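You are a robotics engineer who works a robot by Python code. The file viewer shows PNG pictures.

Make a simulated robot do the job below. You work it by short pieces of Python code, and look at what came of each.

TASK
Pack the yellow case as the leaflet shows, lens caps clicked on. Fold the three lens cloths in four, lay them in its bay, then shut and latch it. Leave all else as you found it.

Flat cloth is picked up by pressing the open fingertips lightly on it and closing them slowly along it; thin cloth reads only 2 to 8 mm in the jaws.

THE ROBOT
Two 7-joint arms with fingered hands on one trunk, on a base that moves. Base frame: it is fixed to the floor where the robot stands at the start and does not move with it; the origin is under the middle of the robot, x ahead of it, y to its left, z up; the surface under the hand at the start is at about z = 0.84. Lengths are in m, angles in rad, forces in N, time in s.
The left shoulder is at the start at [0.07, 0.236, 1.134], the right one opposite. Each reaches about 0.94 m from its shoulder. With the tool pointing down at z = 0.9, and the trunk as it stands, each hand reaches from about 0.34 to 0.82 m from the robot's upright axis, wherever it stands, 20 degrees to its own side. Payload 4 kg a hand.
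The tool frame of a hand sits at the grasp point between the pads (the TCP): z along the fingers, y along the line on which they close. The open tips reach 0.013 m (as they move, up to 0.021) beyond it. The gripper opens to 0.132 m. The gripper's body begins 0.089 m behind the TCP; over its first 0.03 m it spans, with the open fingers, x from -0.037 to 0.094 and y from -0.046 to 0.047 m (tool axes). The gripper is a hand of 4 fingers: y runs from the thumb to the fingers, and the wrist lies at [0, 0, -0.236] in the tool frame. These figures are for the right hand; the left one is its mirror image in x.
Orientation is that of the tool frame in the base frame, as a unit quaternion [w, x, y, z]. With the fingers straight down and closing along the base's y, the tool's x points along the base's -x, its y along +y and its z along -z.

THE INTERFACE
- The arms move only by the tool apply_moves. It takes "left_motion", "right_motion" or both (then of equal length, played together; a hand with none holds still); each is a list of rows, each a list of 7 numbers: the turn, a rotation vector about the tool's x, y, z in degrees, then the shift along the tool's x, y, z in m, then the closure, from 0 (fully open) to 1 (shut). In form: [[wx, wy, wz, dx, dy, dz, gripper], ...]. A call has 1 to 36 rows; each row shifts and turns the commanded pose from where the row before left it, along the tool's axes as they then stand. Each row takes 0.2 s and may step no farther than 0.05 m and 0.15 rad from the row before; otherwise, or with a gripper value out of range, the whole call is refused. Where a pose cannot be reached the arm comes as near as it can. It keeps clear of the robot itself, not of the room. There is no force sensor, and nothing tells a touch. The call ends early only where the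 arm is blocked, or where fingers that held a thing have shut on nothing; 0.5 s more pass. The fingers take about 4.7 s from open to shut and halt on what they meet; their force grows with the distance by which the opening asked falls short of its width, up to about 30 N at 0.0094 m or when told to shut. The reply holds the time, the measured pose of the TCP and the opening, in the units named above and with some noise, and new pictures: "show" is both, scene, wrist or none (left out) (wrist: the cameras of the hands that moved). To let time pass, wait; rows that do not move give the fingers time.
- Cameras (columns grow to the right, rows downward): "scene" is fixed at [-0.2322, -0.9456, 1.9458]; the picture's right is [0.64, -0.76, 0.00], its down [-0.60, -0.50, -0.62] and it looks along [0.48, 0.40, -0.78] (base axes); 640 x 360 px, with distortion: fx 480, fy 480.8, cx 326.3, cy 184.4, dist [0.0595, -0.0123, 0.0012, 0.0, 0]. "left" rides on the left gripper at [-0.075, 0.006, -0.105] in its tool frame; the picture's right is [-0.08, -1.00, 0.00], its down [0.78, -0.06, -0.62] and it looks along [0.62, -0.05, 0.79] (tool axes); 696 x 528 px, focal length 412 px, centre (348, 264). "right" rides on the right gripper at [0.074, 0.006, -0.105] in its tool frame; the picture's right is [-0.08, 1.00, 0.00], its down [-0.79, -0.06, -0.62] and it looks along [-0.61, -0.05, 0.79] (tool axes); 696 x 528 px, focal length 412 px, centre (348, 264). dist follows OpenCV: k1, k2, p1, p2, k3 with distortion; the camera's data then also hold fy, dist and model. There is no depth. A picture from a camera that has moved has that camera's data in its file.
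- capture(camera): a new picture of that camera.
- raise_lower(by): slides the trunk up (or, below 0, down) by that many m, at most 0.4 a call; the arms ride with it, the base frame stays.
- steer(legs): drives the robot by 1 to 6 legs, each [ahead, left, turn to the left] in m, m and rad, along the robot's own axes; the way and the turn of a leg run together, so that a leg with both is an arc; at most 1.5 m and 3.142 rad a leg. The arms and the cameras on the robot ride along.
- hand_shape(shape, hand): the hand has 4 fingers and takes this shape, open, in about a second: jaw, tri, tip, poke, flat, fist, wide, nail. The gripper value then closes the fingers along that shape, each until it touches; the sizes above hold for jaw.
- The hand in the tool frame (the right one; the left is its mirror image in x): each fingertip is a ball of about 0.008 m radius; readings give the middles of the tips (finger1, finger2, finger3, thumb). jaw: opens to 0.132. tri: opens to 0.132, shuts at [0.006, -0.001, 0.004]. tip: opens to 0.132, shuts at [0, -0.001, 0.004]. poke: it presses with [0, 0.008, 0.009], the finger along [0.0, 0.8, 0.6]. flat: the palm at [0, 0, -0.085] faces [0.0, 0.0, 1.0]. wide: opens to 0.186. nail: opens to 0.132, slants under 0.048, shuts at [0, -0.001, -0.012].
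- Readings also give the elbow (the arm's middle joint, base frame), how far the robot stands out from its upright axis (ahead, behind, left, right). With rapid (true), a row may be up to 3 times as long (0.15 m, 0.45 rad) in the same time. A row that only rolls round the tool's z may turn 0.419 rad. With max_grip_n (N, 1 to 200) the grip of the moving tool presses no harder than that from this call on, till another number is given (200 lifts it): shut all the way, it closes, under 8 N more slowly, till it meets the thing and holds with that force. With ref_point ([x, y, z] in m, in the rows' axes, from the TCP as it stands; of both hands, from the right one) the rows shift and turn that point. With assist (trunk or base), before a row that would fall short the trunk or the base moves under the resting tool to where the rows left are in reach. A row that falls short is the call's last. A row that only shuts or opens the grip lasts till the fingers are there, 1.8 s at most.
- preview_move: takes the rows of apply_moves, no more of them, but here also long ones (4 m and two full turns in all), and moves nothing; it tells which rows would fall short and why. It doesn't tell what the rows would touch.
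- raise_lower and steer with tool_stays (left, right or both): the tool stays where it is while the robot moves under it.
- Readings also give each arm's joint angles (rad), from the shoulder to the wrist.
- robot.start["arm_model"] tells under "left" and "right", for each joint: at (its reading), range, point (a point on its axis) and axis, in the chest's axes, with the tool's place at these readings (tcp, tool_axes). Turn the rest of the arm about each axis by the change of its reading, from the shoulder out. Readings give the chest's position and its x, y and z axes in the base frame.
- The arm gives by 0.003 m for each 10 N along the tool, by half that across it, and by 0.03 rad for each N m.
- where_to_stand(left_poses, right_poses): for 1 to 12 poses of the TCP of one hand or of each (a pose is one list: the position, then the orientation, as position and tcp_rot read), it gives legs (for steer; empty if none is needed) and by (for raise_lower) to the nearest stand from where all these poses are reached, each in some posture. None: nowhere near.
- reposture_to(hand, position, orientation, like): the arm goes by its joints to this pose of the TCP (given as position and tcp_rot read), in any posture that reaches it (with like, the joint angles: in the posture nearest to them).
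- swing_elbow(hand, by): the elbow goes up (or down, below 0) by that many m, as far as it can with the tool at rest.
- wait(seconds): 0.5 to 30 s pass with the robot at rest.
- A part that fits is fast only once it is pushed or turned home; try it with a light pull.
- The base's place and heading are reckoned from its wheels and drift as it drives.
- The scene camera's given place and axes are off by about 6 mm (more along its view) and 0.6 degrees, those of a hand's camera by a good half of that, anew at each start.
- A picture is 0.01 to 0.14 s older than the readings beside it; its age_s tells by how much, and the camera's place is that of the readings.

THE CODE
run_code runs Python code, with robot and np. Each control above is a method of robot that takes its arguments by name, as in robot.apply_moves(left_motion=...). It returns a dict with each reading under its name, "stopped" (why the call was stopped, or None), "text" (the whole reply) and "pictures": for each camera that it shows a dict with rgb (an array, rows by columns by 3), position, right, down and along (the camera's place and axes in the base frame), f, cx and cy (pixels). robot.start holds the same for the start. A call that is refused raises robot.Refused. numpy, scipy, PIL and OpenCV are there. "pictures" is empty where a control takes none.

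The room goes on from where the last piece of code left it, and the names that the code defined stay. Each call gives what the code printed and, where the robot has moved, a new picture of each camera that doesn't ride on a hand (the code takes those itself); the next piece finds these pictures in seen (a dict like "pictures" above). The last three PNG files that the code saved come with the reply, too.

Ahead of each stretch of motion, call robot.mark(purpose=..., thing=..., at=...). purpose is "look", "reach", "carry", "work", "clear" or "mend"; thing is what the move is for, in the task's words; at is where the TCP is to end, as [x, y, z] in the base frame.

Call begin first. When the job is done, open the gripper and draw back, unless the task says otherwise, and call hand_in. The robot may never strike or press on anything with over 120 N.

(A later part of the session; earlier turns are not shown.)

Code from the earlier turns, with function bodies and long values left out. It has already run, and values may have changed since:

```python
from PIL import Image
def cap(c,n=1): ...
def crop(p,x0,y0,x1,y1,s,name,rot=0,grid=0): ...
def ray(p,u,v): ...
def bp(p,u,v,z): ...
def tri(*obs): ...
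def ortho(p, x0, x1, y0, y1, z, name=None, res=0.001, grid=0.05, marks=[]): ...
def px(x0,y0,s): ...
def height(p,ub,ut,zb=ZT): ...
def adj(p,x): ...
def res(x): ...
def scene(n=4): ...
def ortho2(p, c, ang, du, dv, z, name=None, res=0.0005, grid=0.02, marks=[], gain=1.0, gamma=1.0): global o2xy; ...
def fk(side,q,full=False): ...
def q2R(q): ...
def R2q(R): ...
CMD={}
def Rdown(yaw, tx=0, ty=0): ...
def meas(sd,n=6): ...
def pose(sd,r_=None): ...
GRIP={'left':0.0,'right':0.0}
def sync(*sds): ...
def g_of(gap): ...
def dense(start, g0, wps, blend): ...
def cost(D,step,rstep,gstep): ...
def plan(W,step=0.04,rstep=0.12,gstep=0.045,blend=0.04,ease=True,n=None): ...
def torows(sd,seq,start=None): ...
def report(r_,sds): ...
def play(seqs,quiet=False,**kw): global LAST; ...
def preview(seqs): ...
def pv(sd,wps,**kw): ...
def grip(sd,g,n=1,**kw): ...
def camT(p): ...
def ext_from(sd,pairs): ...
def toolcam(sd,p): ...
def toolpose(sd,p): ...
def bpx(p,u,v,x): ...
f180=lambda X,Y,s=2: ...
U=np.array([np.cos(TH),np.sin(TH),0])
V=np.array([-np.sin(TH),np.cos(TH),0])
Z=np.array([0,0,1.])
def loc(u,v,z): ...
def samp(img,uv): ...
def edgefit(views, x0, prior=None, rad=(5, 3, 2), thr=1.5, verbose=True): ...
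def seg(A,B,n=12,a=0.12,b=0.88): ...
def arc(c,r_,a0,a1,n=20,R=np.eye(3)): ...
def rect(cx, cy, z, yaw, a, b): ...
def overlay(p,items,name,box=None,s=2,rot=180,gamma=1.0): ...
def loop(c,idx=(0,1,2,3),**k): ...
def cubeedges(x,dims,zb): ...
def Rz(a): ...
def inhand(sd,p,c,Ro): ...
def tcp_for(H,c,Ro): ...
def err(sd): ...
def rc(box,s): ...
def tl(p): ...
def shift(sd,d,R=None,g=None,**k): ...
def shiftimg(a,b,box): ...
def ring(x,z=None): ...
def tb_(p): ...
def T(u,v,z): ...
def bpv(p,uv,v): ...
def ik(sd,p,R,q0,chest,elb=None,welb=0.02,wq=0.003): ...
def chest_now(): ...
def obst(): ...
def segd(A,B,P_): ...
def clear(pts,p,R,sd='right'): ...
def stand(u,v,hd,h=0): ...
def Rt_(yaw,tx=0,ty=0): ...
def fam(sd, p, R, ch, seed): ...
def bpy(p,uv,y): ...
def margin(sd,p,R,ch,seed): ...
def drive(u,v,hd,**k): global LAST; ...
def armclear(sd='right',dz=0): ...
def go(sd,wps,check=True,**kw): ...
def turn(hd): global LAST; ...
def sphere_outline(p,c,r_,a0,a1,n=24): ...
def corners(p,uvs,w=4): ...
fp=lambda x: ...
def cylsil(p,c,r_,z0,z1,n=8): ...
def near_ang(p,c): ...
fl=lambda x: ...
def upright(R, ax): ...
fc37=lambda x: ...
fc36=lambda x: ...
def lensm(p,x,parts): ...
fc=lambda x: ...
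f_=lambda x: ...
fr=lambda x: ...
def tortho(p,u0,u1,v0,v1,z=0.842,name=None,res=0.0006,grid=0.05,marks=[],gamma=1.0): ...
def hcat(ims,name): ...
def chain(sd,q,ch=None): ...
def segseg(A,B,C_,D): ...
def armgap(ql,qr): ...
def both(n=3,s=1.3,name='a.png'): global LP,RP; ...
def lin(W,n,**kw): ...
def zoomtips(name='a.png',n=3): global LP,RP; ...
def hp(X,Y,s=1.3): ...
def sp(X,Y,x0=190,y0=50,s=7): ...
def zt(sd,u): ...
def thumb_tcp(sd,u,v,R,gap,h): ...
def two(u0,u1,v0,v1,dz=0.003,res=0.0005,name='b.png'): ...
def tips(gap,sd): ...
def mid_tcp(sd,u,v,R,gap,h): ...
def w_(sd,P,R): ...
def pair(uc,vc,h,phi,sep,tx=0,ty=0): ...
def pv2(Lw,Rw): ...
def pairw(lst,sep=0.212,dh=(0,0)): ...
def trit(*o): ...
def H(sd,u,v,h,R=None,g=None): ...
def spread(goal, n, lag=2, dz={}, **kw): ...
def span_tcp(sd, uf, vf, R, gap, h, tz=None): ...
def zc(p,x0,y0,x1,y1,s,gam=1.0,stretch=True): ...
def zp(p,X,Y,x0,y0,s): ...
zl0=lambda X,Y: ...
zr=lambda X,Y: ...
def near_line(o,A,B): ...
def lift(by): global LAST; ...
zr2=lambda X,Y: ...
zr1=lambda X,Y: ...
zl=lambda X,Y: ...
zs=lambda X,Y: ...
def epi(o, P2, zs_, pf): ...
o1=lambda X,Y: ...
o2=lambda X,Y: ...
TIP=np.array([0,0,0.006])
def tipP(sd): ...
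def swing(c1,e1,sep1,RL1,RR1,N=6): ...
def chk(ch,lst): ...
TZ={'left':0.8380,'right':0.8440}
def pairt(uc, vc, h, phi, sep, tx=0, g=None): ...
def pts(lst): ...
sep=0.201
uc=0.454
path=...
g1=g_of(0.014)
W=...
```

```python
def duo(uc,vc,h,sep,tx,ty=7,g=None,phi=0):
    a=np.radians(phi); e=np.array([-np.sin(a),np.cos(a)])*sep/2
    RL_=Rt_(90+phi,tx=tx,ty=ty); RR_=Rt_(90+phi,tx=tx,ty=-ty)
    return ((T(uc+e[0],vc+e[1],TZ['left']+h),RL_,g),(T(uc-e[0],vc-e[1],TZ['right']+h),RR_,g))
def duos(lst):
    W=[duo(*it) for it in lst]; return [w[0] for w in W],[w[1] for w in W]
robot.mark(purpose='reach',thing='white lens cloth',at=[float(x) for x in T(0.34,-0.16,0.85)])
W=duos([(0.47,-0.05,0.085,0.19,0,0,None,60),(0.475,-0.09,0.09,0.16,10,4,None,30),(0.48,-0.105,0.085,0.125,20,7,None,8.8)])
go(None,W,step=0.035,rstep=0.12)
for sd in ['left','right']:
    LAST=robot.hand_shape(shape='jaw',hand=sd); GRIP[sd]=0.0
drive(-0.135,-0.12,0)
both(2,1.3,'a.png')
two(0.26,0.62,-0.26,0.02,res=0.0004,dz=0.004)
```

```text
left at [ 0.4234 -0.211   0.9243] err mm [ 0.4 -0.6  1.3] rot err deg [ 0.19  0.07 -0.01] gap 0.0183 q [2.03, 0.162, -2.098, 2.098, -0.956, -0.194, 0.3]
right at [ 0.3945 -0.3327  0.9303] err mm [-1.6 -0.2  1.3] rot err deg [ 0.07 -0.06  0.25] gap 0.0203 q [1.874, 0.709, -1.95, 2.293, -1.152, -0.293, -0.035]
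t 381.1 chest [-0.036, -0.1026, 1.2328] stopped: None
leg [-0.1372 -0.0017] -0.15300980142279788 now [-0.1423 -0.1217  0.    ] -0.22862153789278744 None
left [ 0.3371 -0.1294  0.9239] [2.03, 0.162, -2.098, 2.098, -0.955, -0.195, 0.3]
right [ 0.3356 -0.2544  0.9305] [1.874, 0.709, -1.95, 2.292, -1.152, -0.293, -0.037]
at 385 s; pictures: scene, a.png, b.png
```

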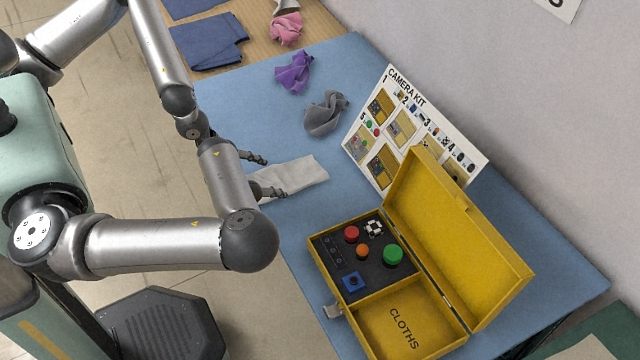

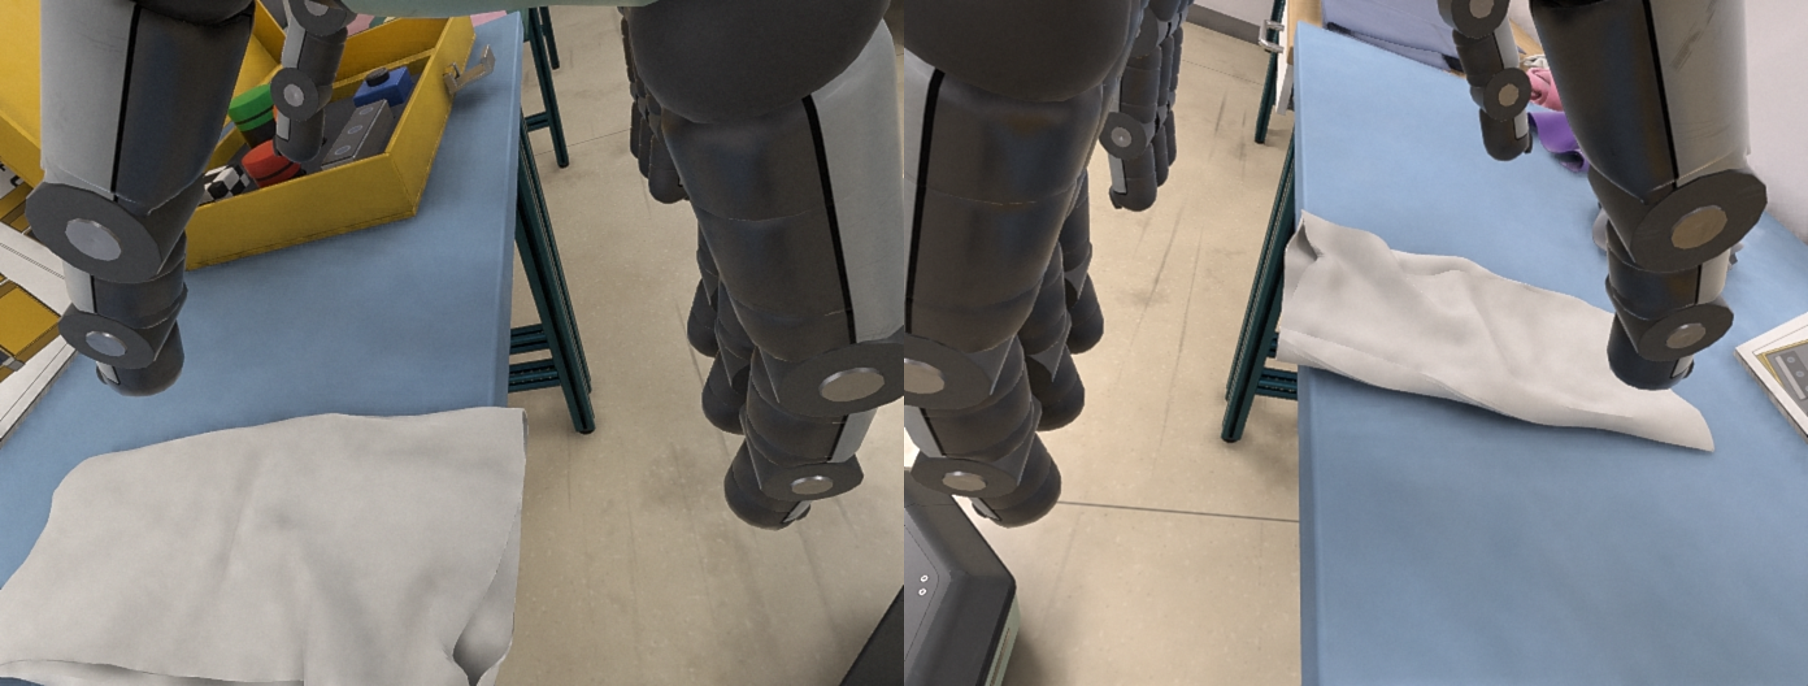

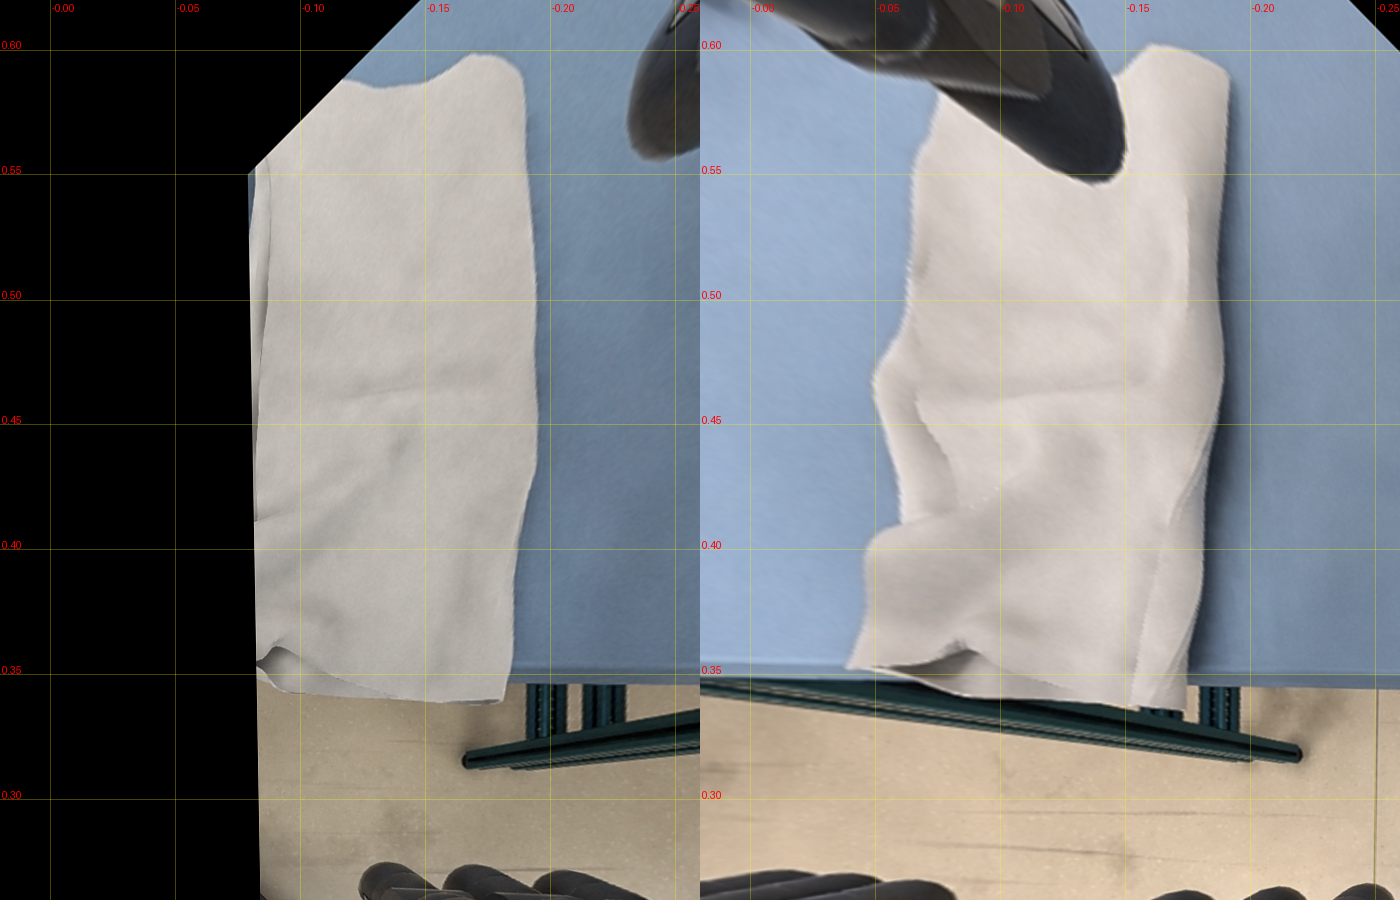

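```python
gp=0.07
def tht(sd,u,v,h,tx,gap,ty=7):
    R=Rt_(90,tx=tx,ty=ty if sd=='left' else -ty)
    return (T(u,v,TZ[sd]+0.008+h)-R@np.array([0,-(gap/2+0.009),0.0035]),R,g_of(gap))
Lw=[tht('left',0.397,-0.076,0.07,30,0.09),tht('left',0.395,-0.076,0.03,33,gp),tht('left',0.395,-0.076,0.006,33,gp)]
Rw=[tht('right',0.392,-0.170,0.07,30,0.09),tht('right',0.388,-0.161,0.03,33,gp),tht('right',0.388,-0.161,0.006,33,gp)]
print(str(pv2(Lw,Rw))[:200])
go(None,(Lw,Rw),step=0.02,gstep=0.045,blend=0.01)
both(2,1.3,'a.png')
```

```text
every row is in reach
left fingertips at the last pose, as now bent (base frame): [[0.257, -0.161, 0.784], [0.248, -0.182, 0.787], [0.239, -0.203, 0.789], [0.367, -0.223, 0.869]]
right fingertips at t
left at [ 0.3051 -0.1998  0.8307] err mm [ 0.9  0.9 -0.3] rot err deg [-0.14  0.13 -0.06] gap 0.0693 q [1.74, 0.251, -2.229, 2.11, -0.93, -0.742, 0.175]
right at [ 0.268  -0.2746  0.8369] err mm [ 0.3  0.8 -0.1] rot err deg [-0.28 -0.04  0.02] gap 0.0693 q [1.628, 0.307, -2.072, 2.117, -1.096, -0.784, 0.166]
t 388.3 chest [-0.1685, -0.0642, 1.2334] stopped: None
at 388 s; pictures: scene, a.png
```

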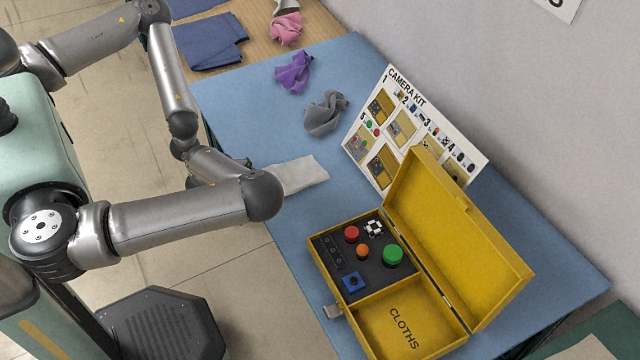

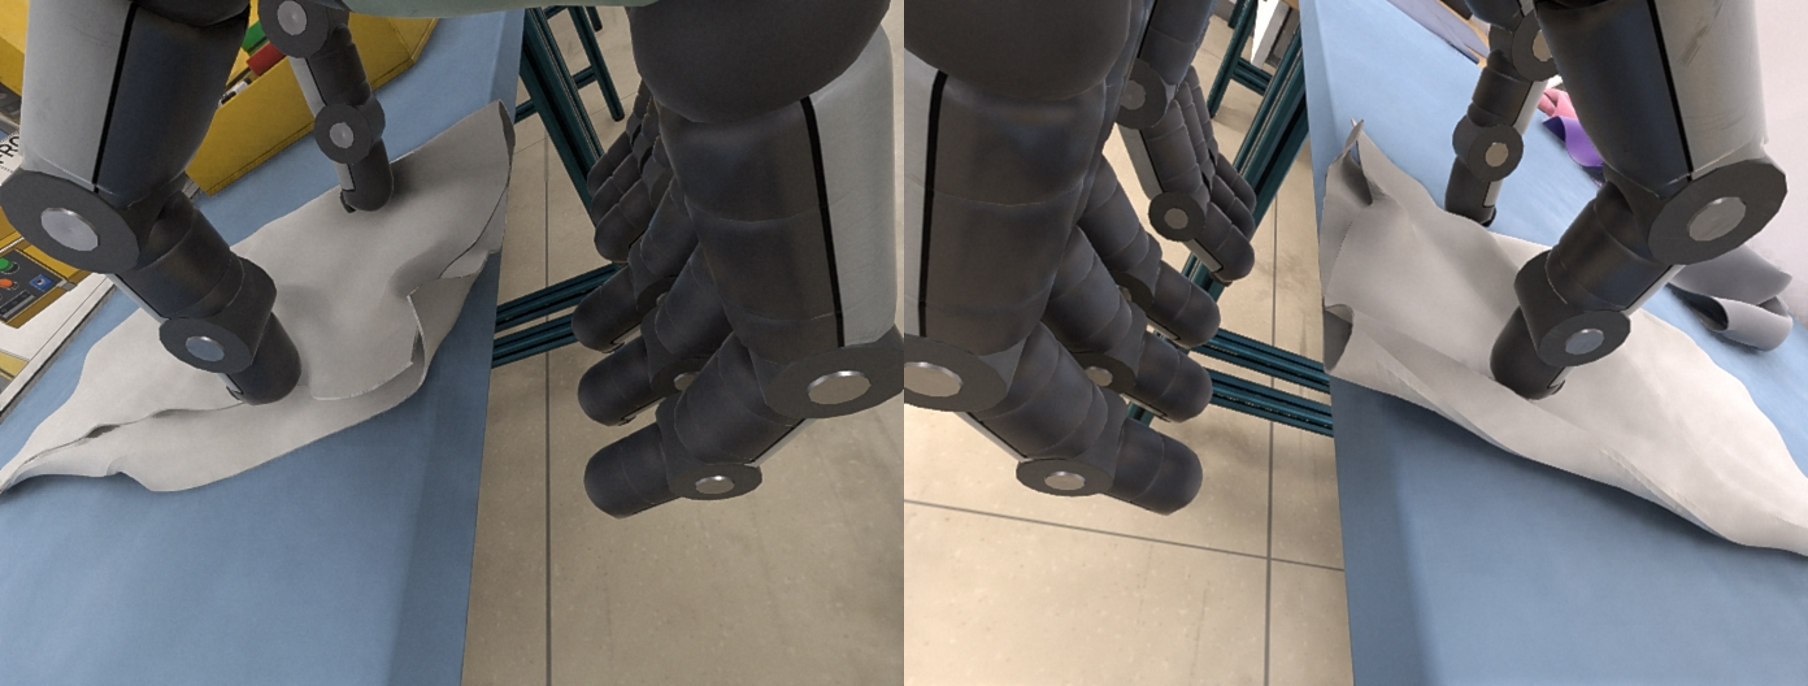

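```python
Lw=[tht('left',0.396,-0.082,-0.001,33,gp),tht('left',0.363,-0.082,-0.001,33,gp)]
Rw=[tht('right',0.389,-0.163,-0.001,33,gp),tht('right',0.363,-0.163,-0.001,33,gp)]
robot.mark(purpose='work',thing='white lens cloth',at=[float(x) for x in Rw[-1][0]])
go(None,(Lw,Rw),step=0.008,blend=0.001)
both(2,1.3,'a.png')
```

```text
left at [ 0.2725 -0.1946  0.8249] err mm [0.3 0.1 0.9] rot err deg [-0.05  0.2  -0.07] gap 0.0699 q [1.705, 0.19, -2.22, 2.164, -1.031, -0.806, 0.325]
right at [ 0.244  -0.2682  0.8309] err mm [ 0.3 -0.   0.9] rot err deg [-0.19  0.02 -0.  ] gap 0.0699 q [1.604, 0.283, -2.084, 2.168, -1.159, -0.836, 0.265]
t 390.2 chest [-0.169, -0.0641, 1.2335] stopped: None
at 391 s; pictures: scene, a.png
```

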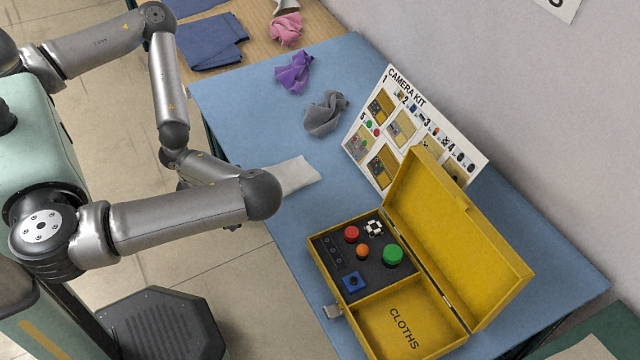

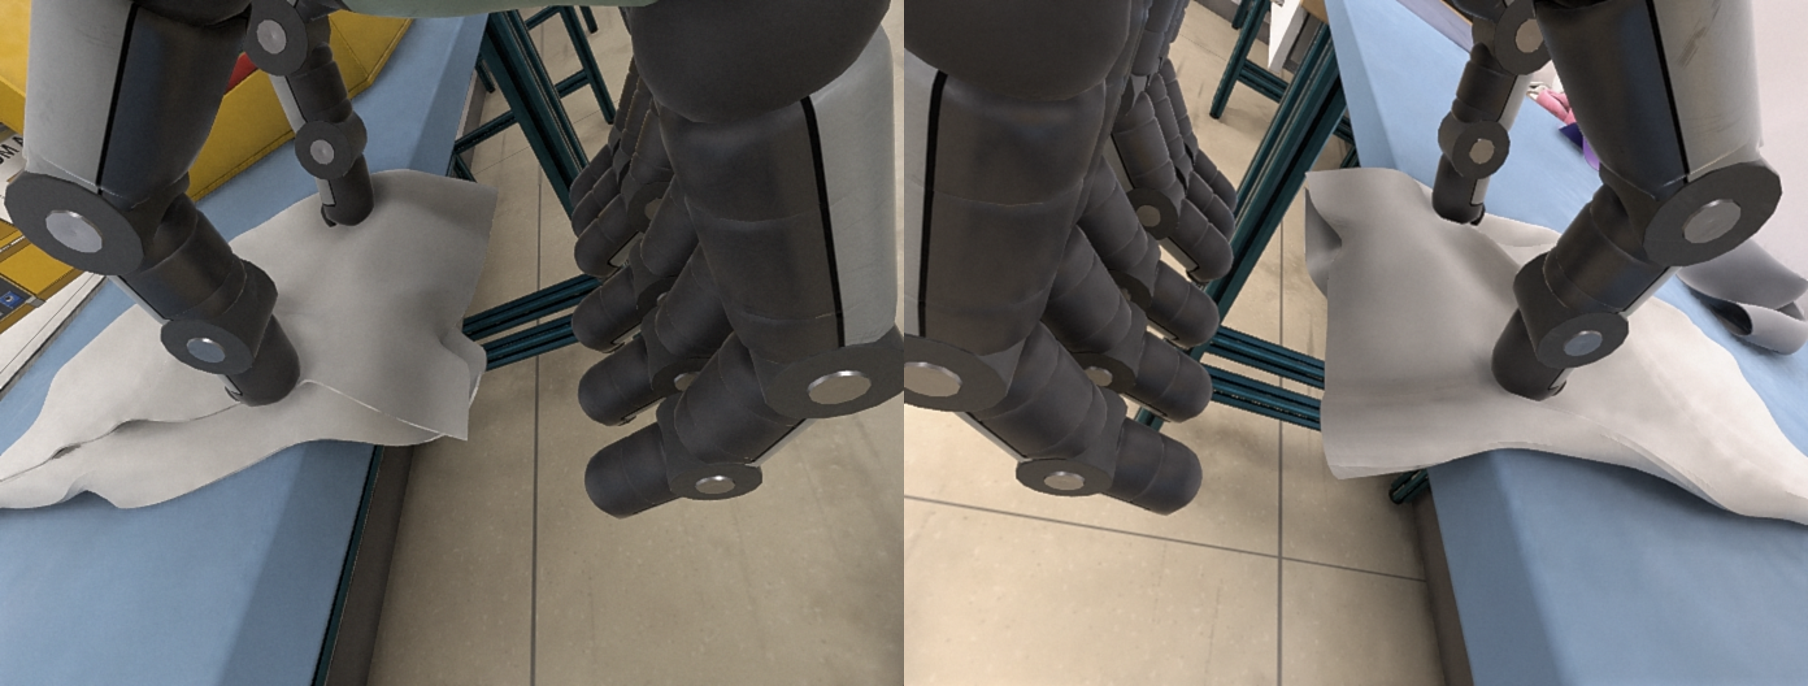

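```python
print(trit(hp(467,439),hp(1306,173)), trit(hp(495,187),hp(1336,476)), trit(hp(486,355),hp(1305,255)))
for sd in ['left','right']:
    p,R=pose(sd); print([np.round(tb_(p+R@np.array(t)),3) for t in LAST[sd+'_fingertips']])
```

```text
(array([ 0.3187, -0.0606,  0.8242]), array([0.0007, 0.0007])) (array([ 0.3244, -0.1839,  0.816 ]), array([0.0008, 0.0008])) (array([ 0.3228, -0.0962,  0.8131]), array([0.0004, 0.0004]))
[array([ 0.292, -0.063,  0.795]), array([ 0.291, -0.085,  0.797]), array([ 0.291, -0.109,  0.8  ]), array([ 0.365, -0.082,  0.848])]
[array([ 0.292, -0.183,  0.801]), array([ 0.291, -0.16 ,  0.803]), array([ 0.29 , -0.137,  0.806]), array([ 0.364, -0.164,  0.853])]
at 391 s; pictures: none, as the robot has not moved
```

```python
def fng(sd,u,v,dz,tx,gap,ty=7,g=None):
    R=Rt_(90,tx=tx,ty=ty if sd=='left' else -ty)
    return (T(u,v,TZ[sd]+dz)-R@np.array([0,gap/2+0.008,0.005]),R,g_of(gap) if g is None else g)
def scoop(vL,vR,ue):
    steps=[(ue-0.047,-0.040,43,0.07),(ue-0.023,-0.039,45,0.07),(ue-0.020,-0.018,45,0.042),(ue-0.022,-0.001,42,0.016)]
    return [fng('left',u,vL,dz,tx,g) for u,dz,tx,g in steps],[fng('right',u,vR,dz,tx,g) for u,dz,tx,g in steps]
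W=scoop(-0.084,-0.162,0.352)
print(str(pv2(*W))[:200])
robot.mark(purpose='reach',thing='white lens cloth',at=[float(x) for x in W[1][-1][0]])
go(None,W,step=0.012,gstep=0.035,blend=0.006)
both(2,1.3,'a.png')
```

```text
every row is in reach
left fingertips at the last pose, as now bent (base frame): [[0.268, -0.17, 0.816], [0.258, -0.191, 0.819], [0.249, -0.212, 0.822], [0.32, -0.211, 0.878]]
right fingertips at the
Traceback (most recent call last):
  File "code173", line 10, in <module>
    go(None,W,step=0.012,gstep=0.035,blend=0.006)
    ~~^^^^^^^^^^^^^^^^^^^^^^^^^^^^^^^^^^^^^^^^^^^
  File "code37", line 7, in go
    if 'every row is in reach' not in t: raise RuntimeError('not moved: '+t)
                                         ^^^^^^^^^^^^^^^^^^^^^^^^^^^^^^^^^^^
RuntimeError: not moved: left hand would fall short: row 2 (row 2: the arm would meet the other arm; short by 0.007 m and 0.105 rad; another posture of the arm reaches the last pose; with assist the robot looks for a place from which the rows are in reach)
left fingertips at the last pose, as now bent (base frame): [[0.267, -0.17, 0.816], [0.258, -0.191, 0.819], [0.249, -0.212, 0.822], [0.32, -0.211, 0.878]]
right fingertips at the last pose, as now bent (base frame): [[0.224, -0.283, 0.822], [0.231, -0.261, 0.825], [0.238, -0.24, 0.828], [0.29, -0.288, 0.884]]
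at 391 s; pictures: scene
```

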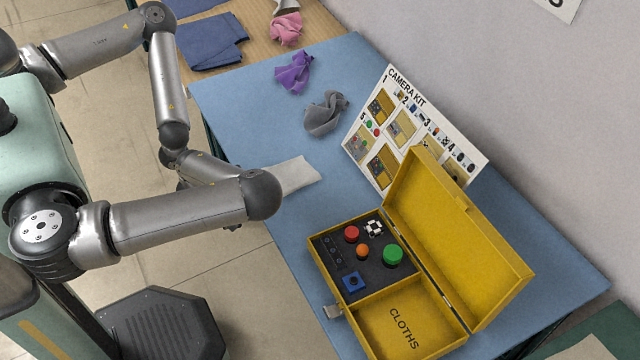

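```python
W=scoop(-0.082,-0.166,0.352)
go(None,W,step=0.012,gstep=0.035,blend=0.006)
both(2,1.3,'a.png')
```

```text
left at [ 0.2868 -0.1971  0.8517] err mm [0.4 0.6 0.3] rot err deg [ 0.02 -0.11 -0.  ] gap 0.0171 q [1.452, 0.288, -1.939, 2.178, -1.489, -1.054, 0.428]
right at [ 0.2554 -0.2777  0.8574] err mm [0.2 0.7 0. ] rot err deg [ 0.2  -0.15  0.2 ] gap 0.0174 q [1.656, 0.195, -2.143, 2.217, -1.299, -0.979, 0.504]
t 395.4 chest [-0.1687, -0.0641, 1.2329] stopped: None
at 396 s; pictures: scene, a.png
```

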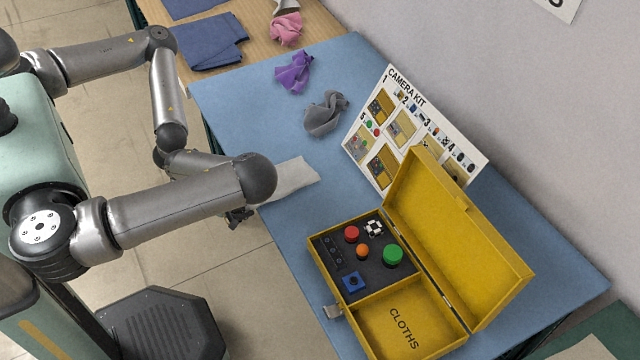

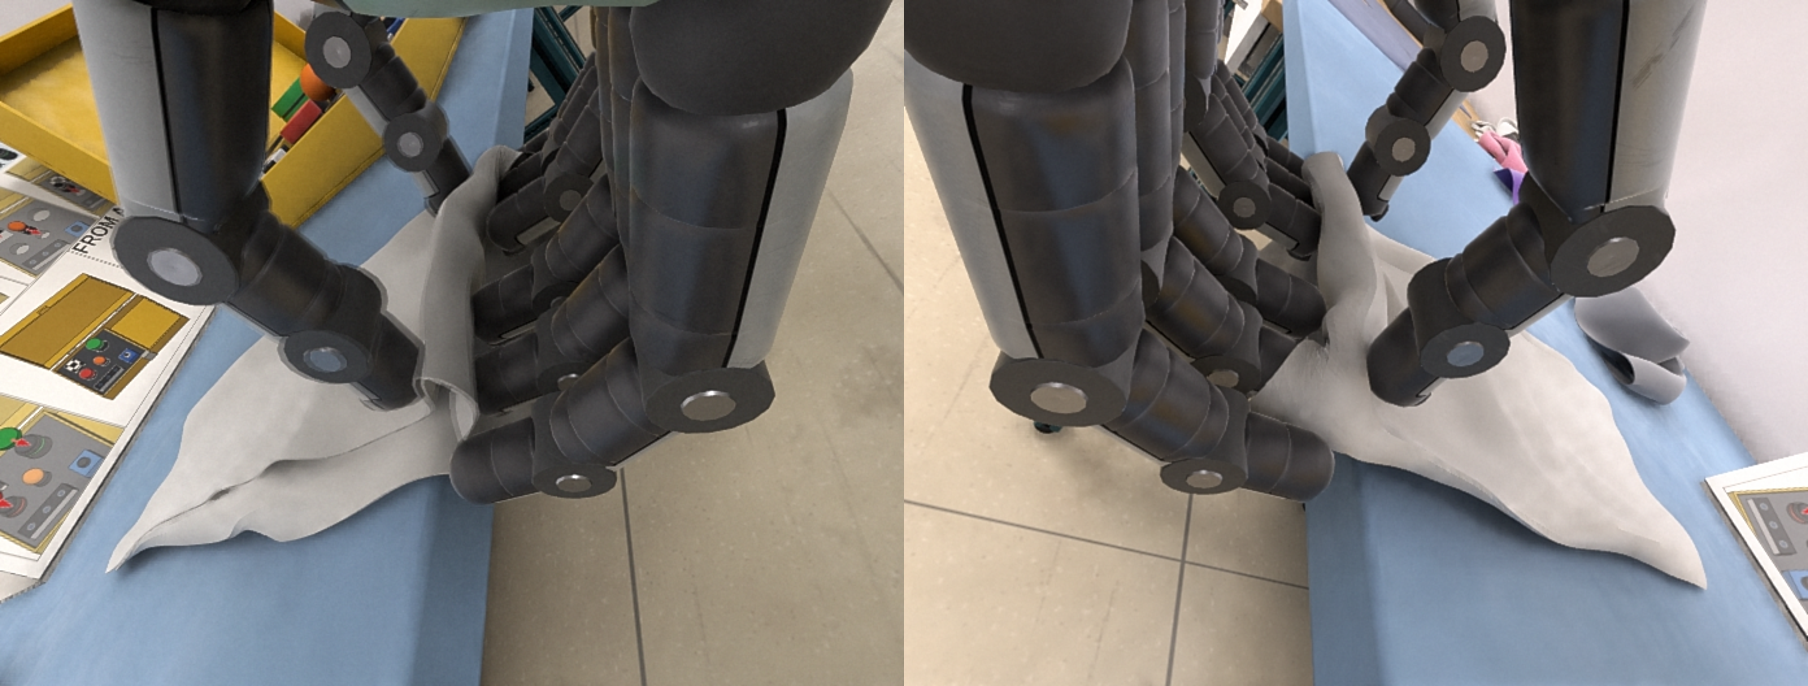

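```python
robot.mark(purpose='mend',thing='white lens cloth',at=[float(x) for x in T(0.32,-0.166,0.87)])
lin({'right':(None,None,1.0)},3,max_grip_n=10,quiet=True)
print(LAST['right_finger_gap'],LAST['right_fingertips'])
pR=CMD['right'][0]-0.024*U+0.012*Z
Lw=[fng('left',0.300,-0.080,-0.020,42,0.045),fng('left',0.290,-0.078,-0.030,42,0.066)]
go(None,(Lw,[(pR,None,None)]),step=0.012,gstep=0.045,blend=0.006)
both(2,1.3,'a.png')
```

```text
0.0061 [[0.0234, 0.0085, 0.0034], [-0.0002, 0.0101, 0.0049], [-0.0222, 0.0062, 0.0024], [-0.0003, -0.0071, 0.0004]]
left at [ 0.2845 -0.1956  0.8498] err mm [ 16.2 -10.3  10.8] rot err deg [ 0.05 -0.13 -0.06] gap 0.0287 q [1.454, 0.278, -1.955, 2.178, -1.487, -1.061, 0.445]
right at [ 0.2501 -0.2755  0.8607] err mm [17.3 -5.8 -8.7] rot err deg [ 0.2  -0.15  0.2 ] gap 0.0017 q [1.682, 0.161, -2.166, 2.234, -1.314, -0.969, 0.572]
t 398.3 chest [-0.1687, -0.0635, 1.2335] stopped: None
FELL SHORT left 61, 1.2548]
left joints allow a turn about the tool's z of: [0.0, -2.618]
right joints allow a turn about the tool's z of: [2.443, 0.0]
trunk travel left (down, up): [-0.713, 0.227]
robot x, y, heading: [-0.1766, -0.062, -0.374]
stands out: [0.51, 0.29, 0.38, 0.35]
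chest position: [-0.1687, -0.0635, 1.2335]
chest axes: [[0.9319, -0.3626, -0.0033], [0.3626, 0.9319, -0.0003], [0.0032, -0.0009, 1.0]]
Traceback (most recent call last):
  File "code175", line 6, in <module>
    go(None,(Lw,[(pR,None,None)]),step=0.012,gstep=0.045,blend=0.006)
    ~~^^^^^^^^^^^^^^^^^^^^^^^^^^^^^^^^^^^^^^^^^^^^^^^^^^^^^^^^^^^^^^^
  File "code37", line 10, in go
    if np.linalg.norm(err(k))>0.02: print('FELL SHORT',k,r_['text'][-400:]); sync(k); raise RuntimeError('short')
                                                                                      ^^^^^^^^^^^^^^^^^^^^^^^^^^^
RuntimeError: short
at 398 s; pictures: scene
```

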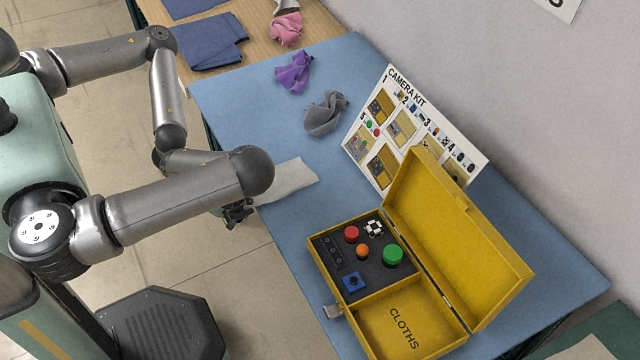

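```python
print(LAST['text'][:1500])
sync('right'); sync('left')
print(GRIP)
both(2,1.3,'a.png')
```

```text
t: 398.3
left_position: [0.2845, -0.1956, 0.8498]
left_tcp_rot: [0.154, -0.527, 0.768, -0.329]
left_finger_gap: 0.0287
left_shape: jaw
left_fingertips: [[-0.023, 0.0217, 0.005], [-0.0001, 0.022, 0.0056], [0.0235, 0.0232, 0.0052], [0.0005, -0.0242, 0.0036]]
left_joint angles: [1.454, 0.278, -1.955, 2.178, -1.487, -1.061, 0.445]
left_elbow: [0.318, 0.0719, 1.182]
left hand out of reach, approached as far as the arm can: row 3 (row 3: the arm would meet the other arm; short by 0.004 m and 0.0 rad)
right_position: [0.2501, -0.2755, 0.8607]
right_tcp_rot: [0.254, -0.525, 0.769, -0.262]
right_finger_gap: 0.0017
right_shape: jaw
right_fingertips: [[0.0228, 0.005, 0.0027], [-0.0001, 0.0096, 0.0066], [-0.0219, 0.0041, 0.0042], [0.0002, -0.0069, 0.0027]]
right_joint angles: [1.682, 0.161, -2.166, 2.234, -1.314, -0.969, 0.572]
right_elbow: [0.12, -0.461, 1.2548]
left joints allow a turn about the tool's z of: [0.0, -2.618]
right joints allow a turn about the tool's z of: [2.443, 0.0]
trunk travel left (down, up): [-0.713, 0.227]
robot x, y, heading: [-0.1766, -0.062, -0.374]
stands out: [0.51, 0.29, 0.38, 0.35]
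chest position: [-0.1687, -0.0635, 1.2335]
chest axes: [[0.9319, -0.3626, -0.0033], [0.3626, 0.9319, -0.0003], [0.0032, -0.0009, 1.0]]
{'left': np.float64(0.5), 'right': np.float64(1.0)}
at 398 s; pictures: a.png
```

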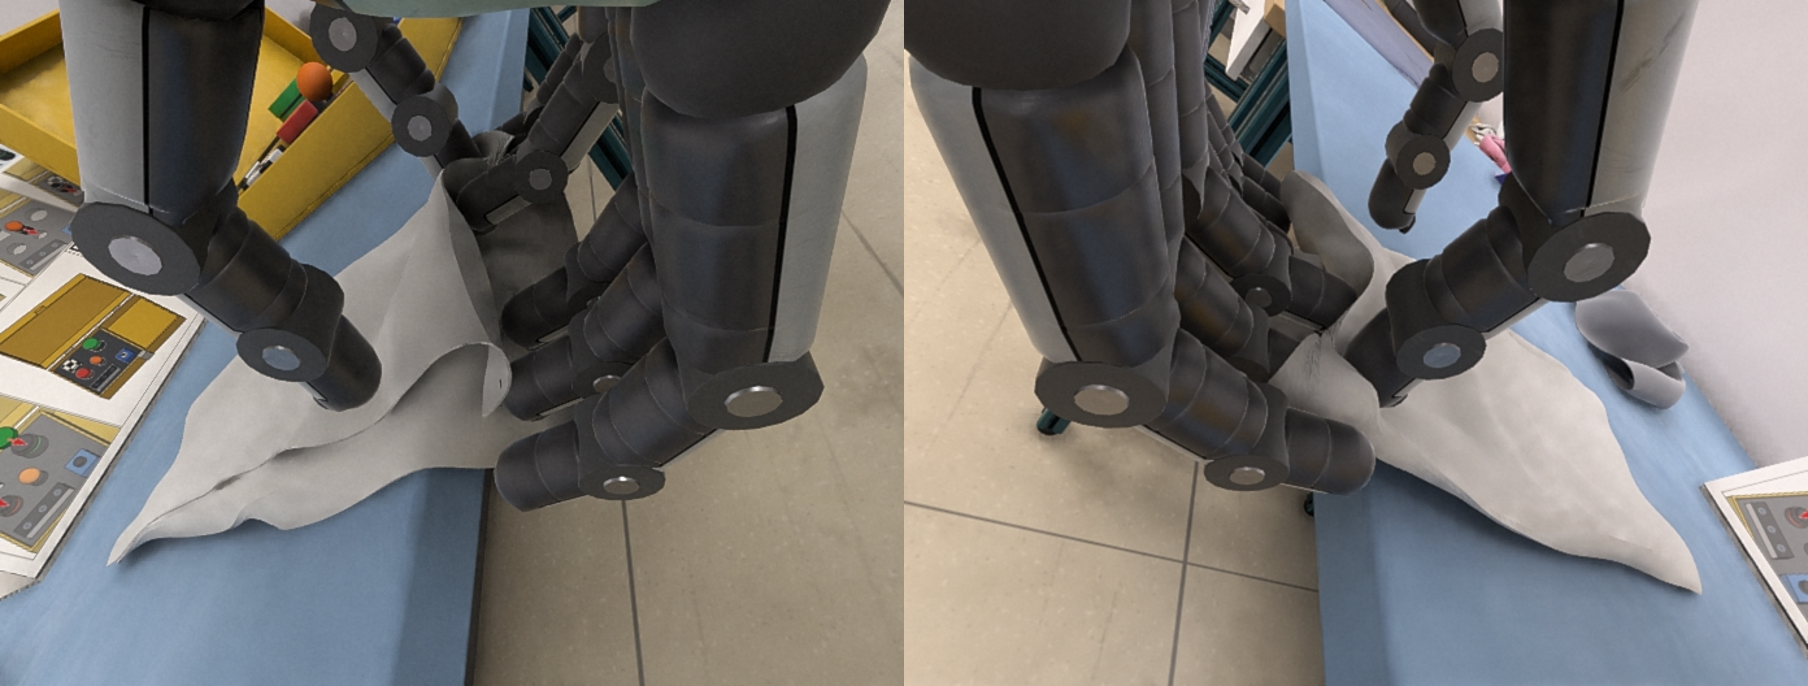

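```python
GRIP['left']=g_of(0.035)
pR=CMD['right'][0]-0.028*U+0.022*Z
Lw=[fng('left',0.296,-0.066,-0.012,40,0.05),fng('left',0.268,-0.066,-0.034,38,0.072)]
go(None,(Lw,[(CMD['right'][0]-0.004*U+0.004*Z,None,None),(pR,Rt_(90,tx=36,ty=-7),None)]),step=0.012,gstep=0.045,blend=0.006)
both(2,1.3,'a.png')
```

```text
left at [ 0.2556 -0.1684  0.8353] err mm [-0.7 -0.6  0.4] rot err deg [0.31 0.22 0.28] gap 0.0702 q [1.618, 0.168, -2.204, 2.262, -1.302, -0.998, 0.583]
right at [ 0.2236 -0.2656  0.8834] err mm [-0.4 -0.2  0.7] rot err deg [-0.1   0.24  0.11] gap 0.0003 q [1.787, 0.152, -2.136, 2.323, -1.281, -0.787, 0.611]
t 400.5 chest [-0.1689, -0.0641, 1.239] stopped: None
at 401 s; pictures: scene, a.png
```

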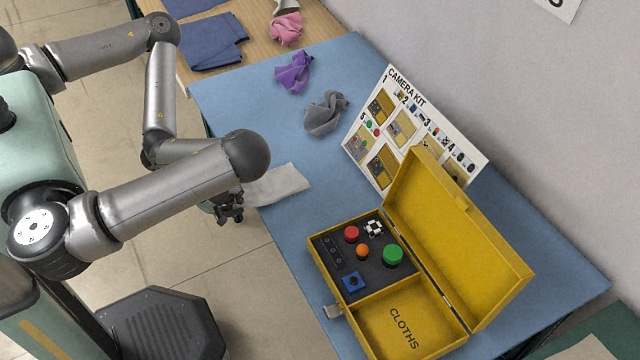

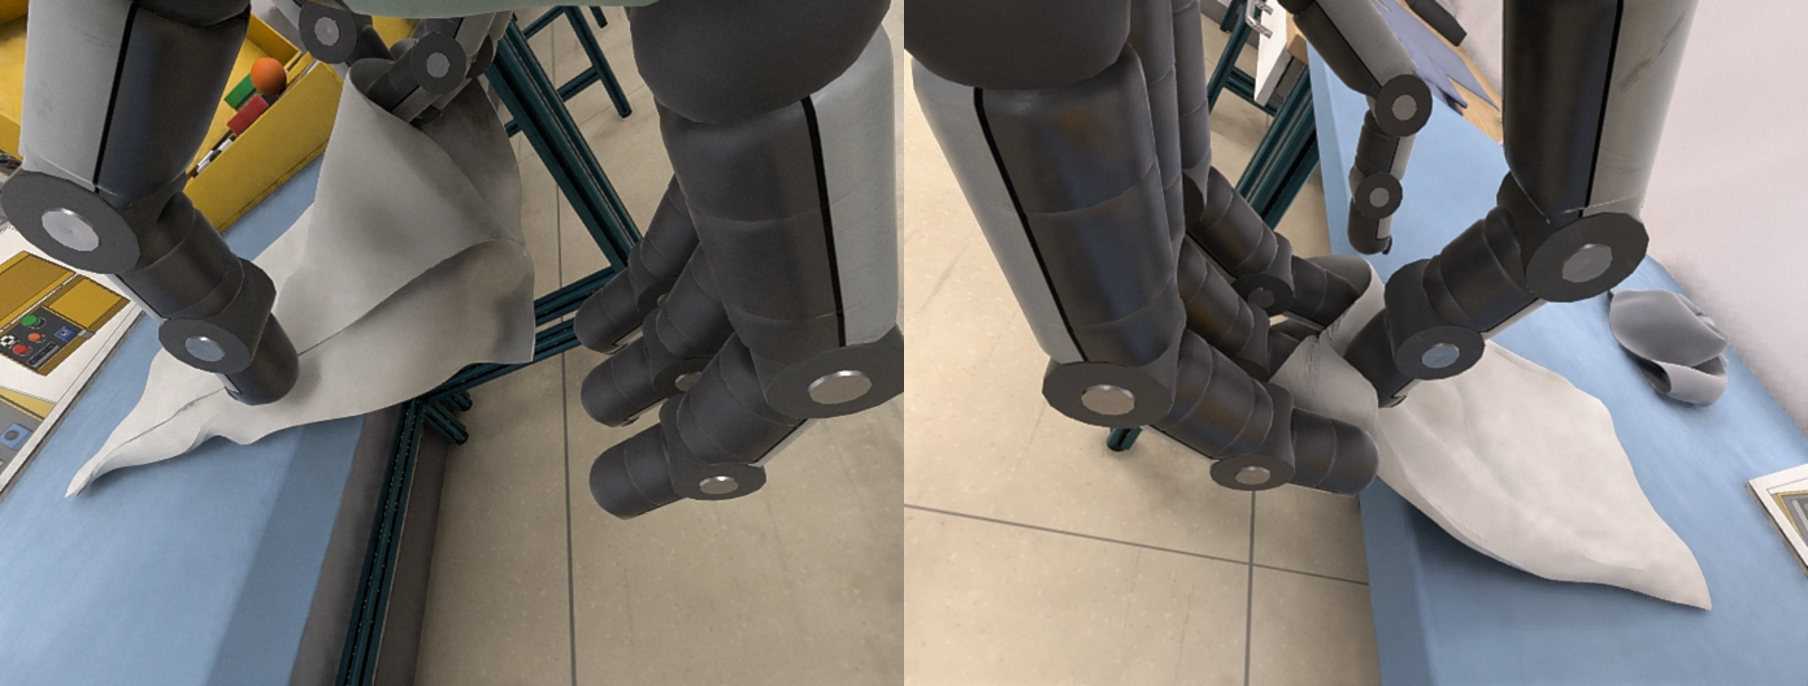

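```python
LP=cap('left',6);RP=cap('right',6); S=scene(4)
zc(LP,200,20,470,350,3.4,1.0).save('a.png')
crop(S,200,160,290,235,11,'s.png')
```

```text
at 401 s; pictures: a.png, s.png
```

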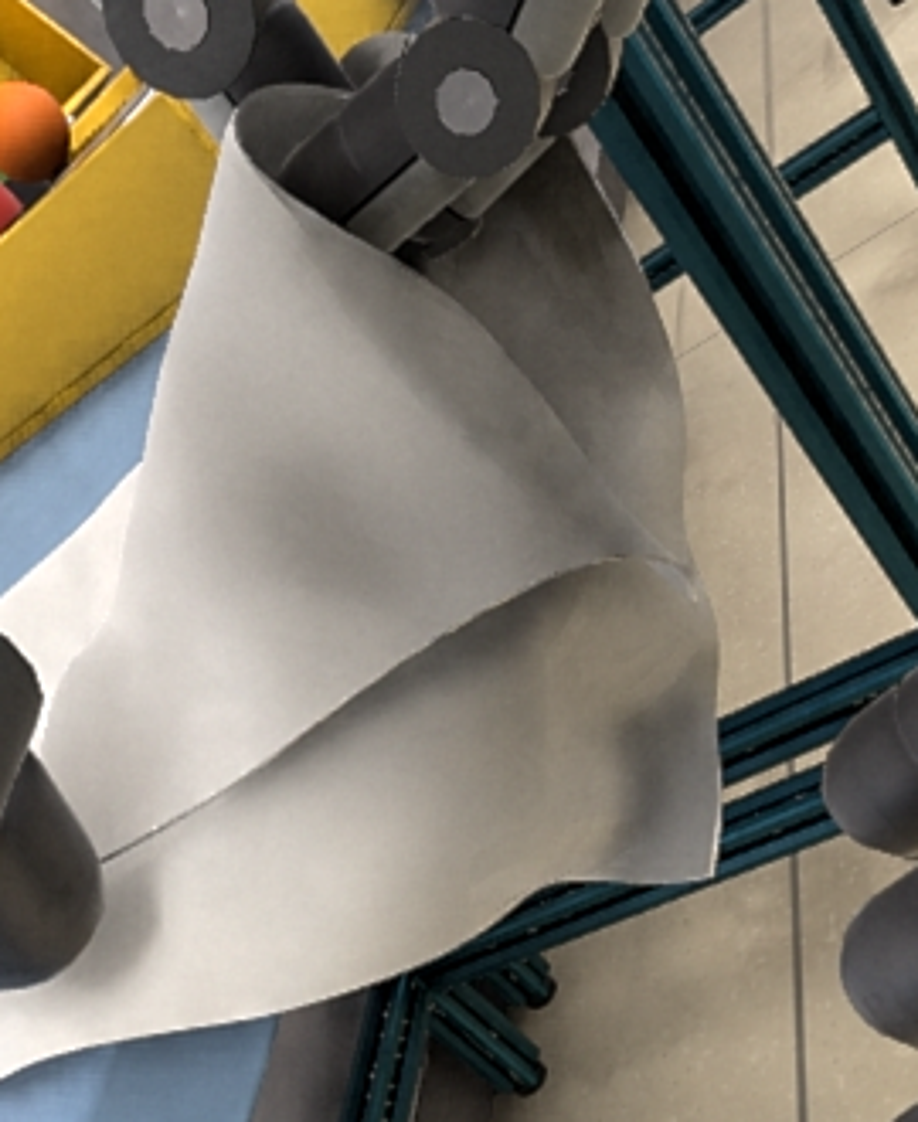

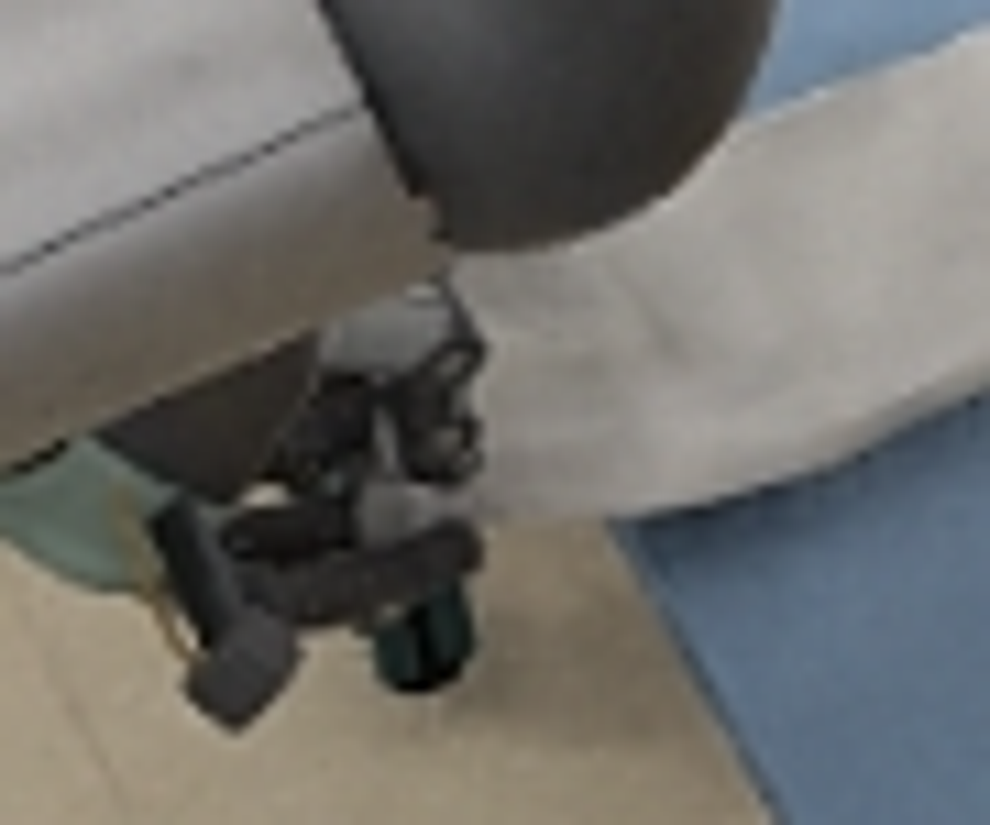

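```python
zl=lambda X,Y: zp(LP,X,Y,200,20,3.4)
def rayd(o):
    p,u,v=o; c=np.array(p['position']); d=np.array(p['along'])+(u-p['cx'])/p['f']*np.array(p['right'])+(v-p['cy'])/p['f']*np.array(p['down']); return c,d/np.linalg.norm(d)
def along_v(o,vs):
    c,d=rayd(o); return [np.round(tb_(c+d*(v-c@V)/(d@V)),3).tolist() for v in vs]
print('cam',tb_(np.array(LP['position'])))
print('edge at table',tb_(bp(*zl(275,1017),0.839)))
for nm,X,Y in [('bot corner',713,878),('bot knee',545,885),('top corner',695,600),('top crest',620,557),('bot end mid',685,420)]:
    print(nm,along_v(zl(X,Y),[-0.06,-0.075,-0.09,-0.105,-0.12,-0.14]))
```

```text
cam [0.2333 0.0223 0.9043]
edge at table [ 0.3214 -0.055   0.839 ]
bot corner [[0.279, -0.06, 0.83], [0.288, -0.075, 0.816], [0.296, -0.09, 0.803], [0.305, -0.105, 0.789], [0.313, -0.12, 0.776], [0.324, -0.14, 0.758]]
bot knee [[0.292, -0.06, 0.836], [0.303, -0.075, 0.824], [0.314, -0.09, 0.812], [0.325, -0.105, 0.799], [0.335, -0.12, 0.787], [0.35, -0.14, 0.771]]
top corner [[0.266, -0.06, 0.855], [0.271, -0.075, 0.846], [0.277, -0.09, 0.837], [0.283, -0.105, 0.828], [0.289, -0.12, 0.819], [0.297, -0.14, 0.807]]
top crest [[0.268, -0.06, 0.861], [0.274, -0.075, 0.853], [0.281, -0.09, 0.845], [0.287, -0.105, 0.837], [0.293, -0.12, 0.829], [0.302, -0.14, 0.819]]
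bot end mid [[0.259, -0.06, 0.867], [0.263, -0.075, 0.86], [0.268, -0.09, 0.854], [0.273, -0.105, 0.847], [0.277, -0.12, 0.84], [0.283, -0.14, 0.831]]
at 401 s; pictures: none, as the robot has not moved
```

```python
both(0,1.3,'a.png') if False else None
```

```text
at 401 s; pictures: none, as the robot has not moved
```

```python
both(3,1.3,'a.png')
S=scene(3)
Image.fromarray(S['rgb']).resize((1280,720),Image.BICUBIC).save('b.png')
for sd in ('left','right'): print(sd,tb_(pose(sd)[0]),GRIP[sd],LAST[sd+'_opening'] if sd+'_opening' in LAST else None)
print([k for k in LAST.keys()])
```

```text
left [ 0.2992 -0.0646  0.8353] 0.4545454545454546 None
right [ 0.3045 -0.1668  0.8834] 1.0 None
['stopped', 'text', 't', 'left_position', 'left_tcp_rot', 'left_finger_gap', 'left_shape', 'left_fingertips', 'left_joint angles', 'left_elbow', 'right_position', 'right_tcp_rot', 'right_finger_gap', 'right_shape', 'right_fingertips', 'right_joint angles', 'right_elbow', "left joints allow a turn about the tool's z of", "right joints allow a turn about the tool's z of", 'trunk travel left (down, up)', 'robot x, y, heading', 'stands out', 'chest position', 'chest axes', 'pictures']
at 401 s; pictures: a.png, b.png
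```

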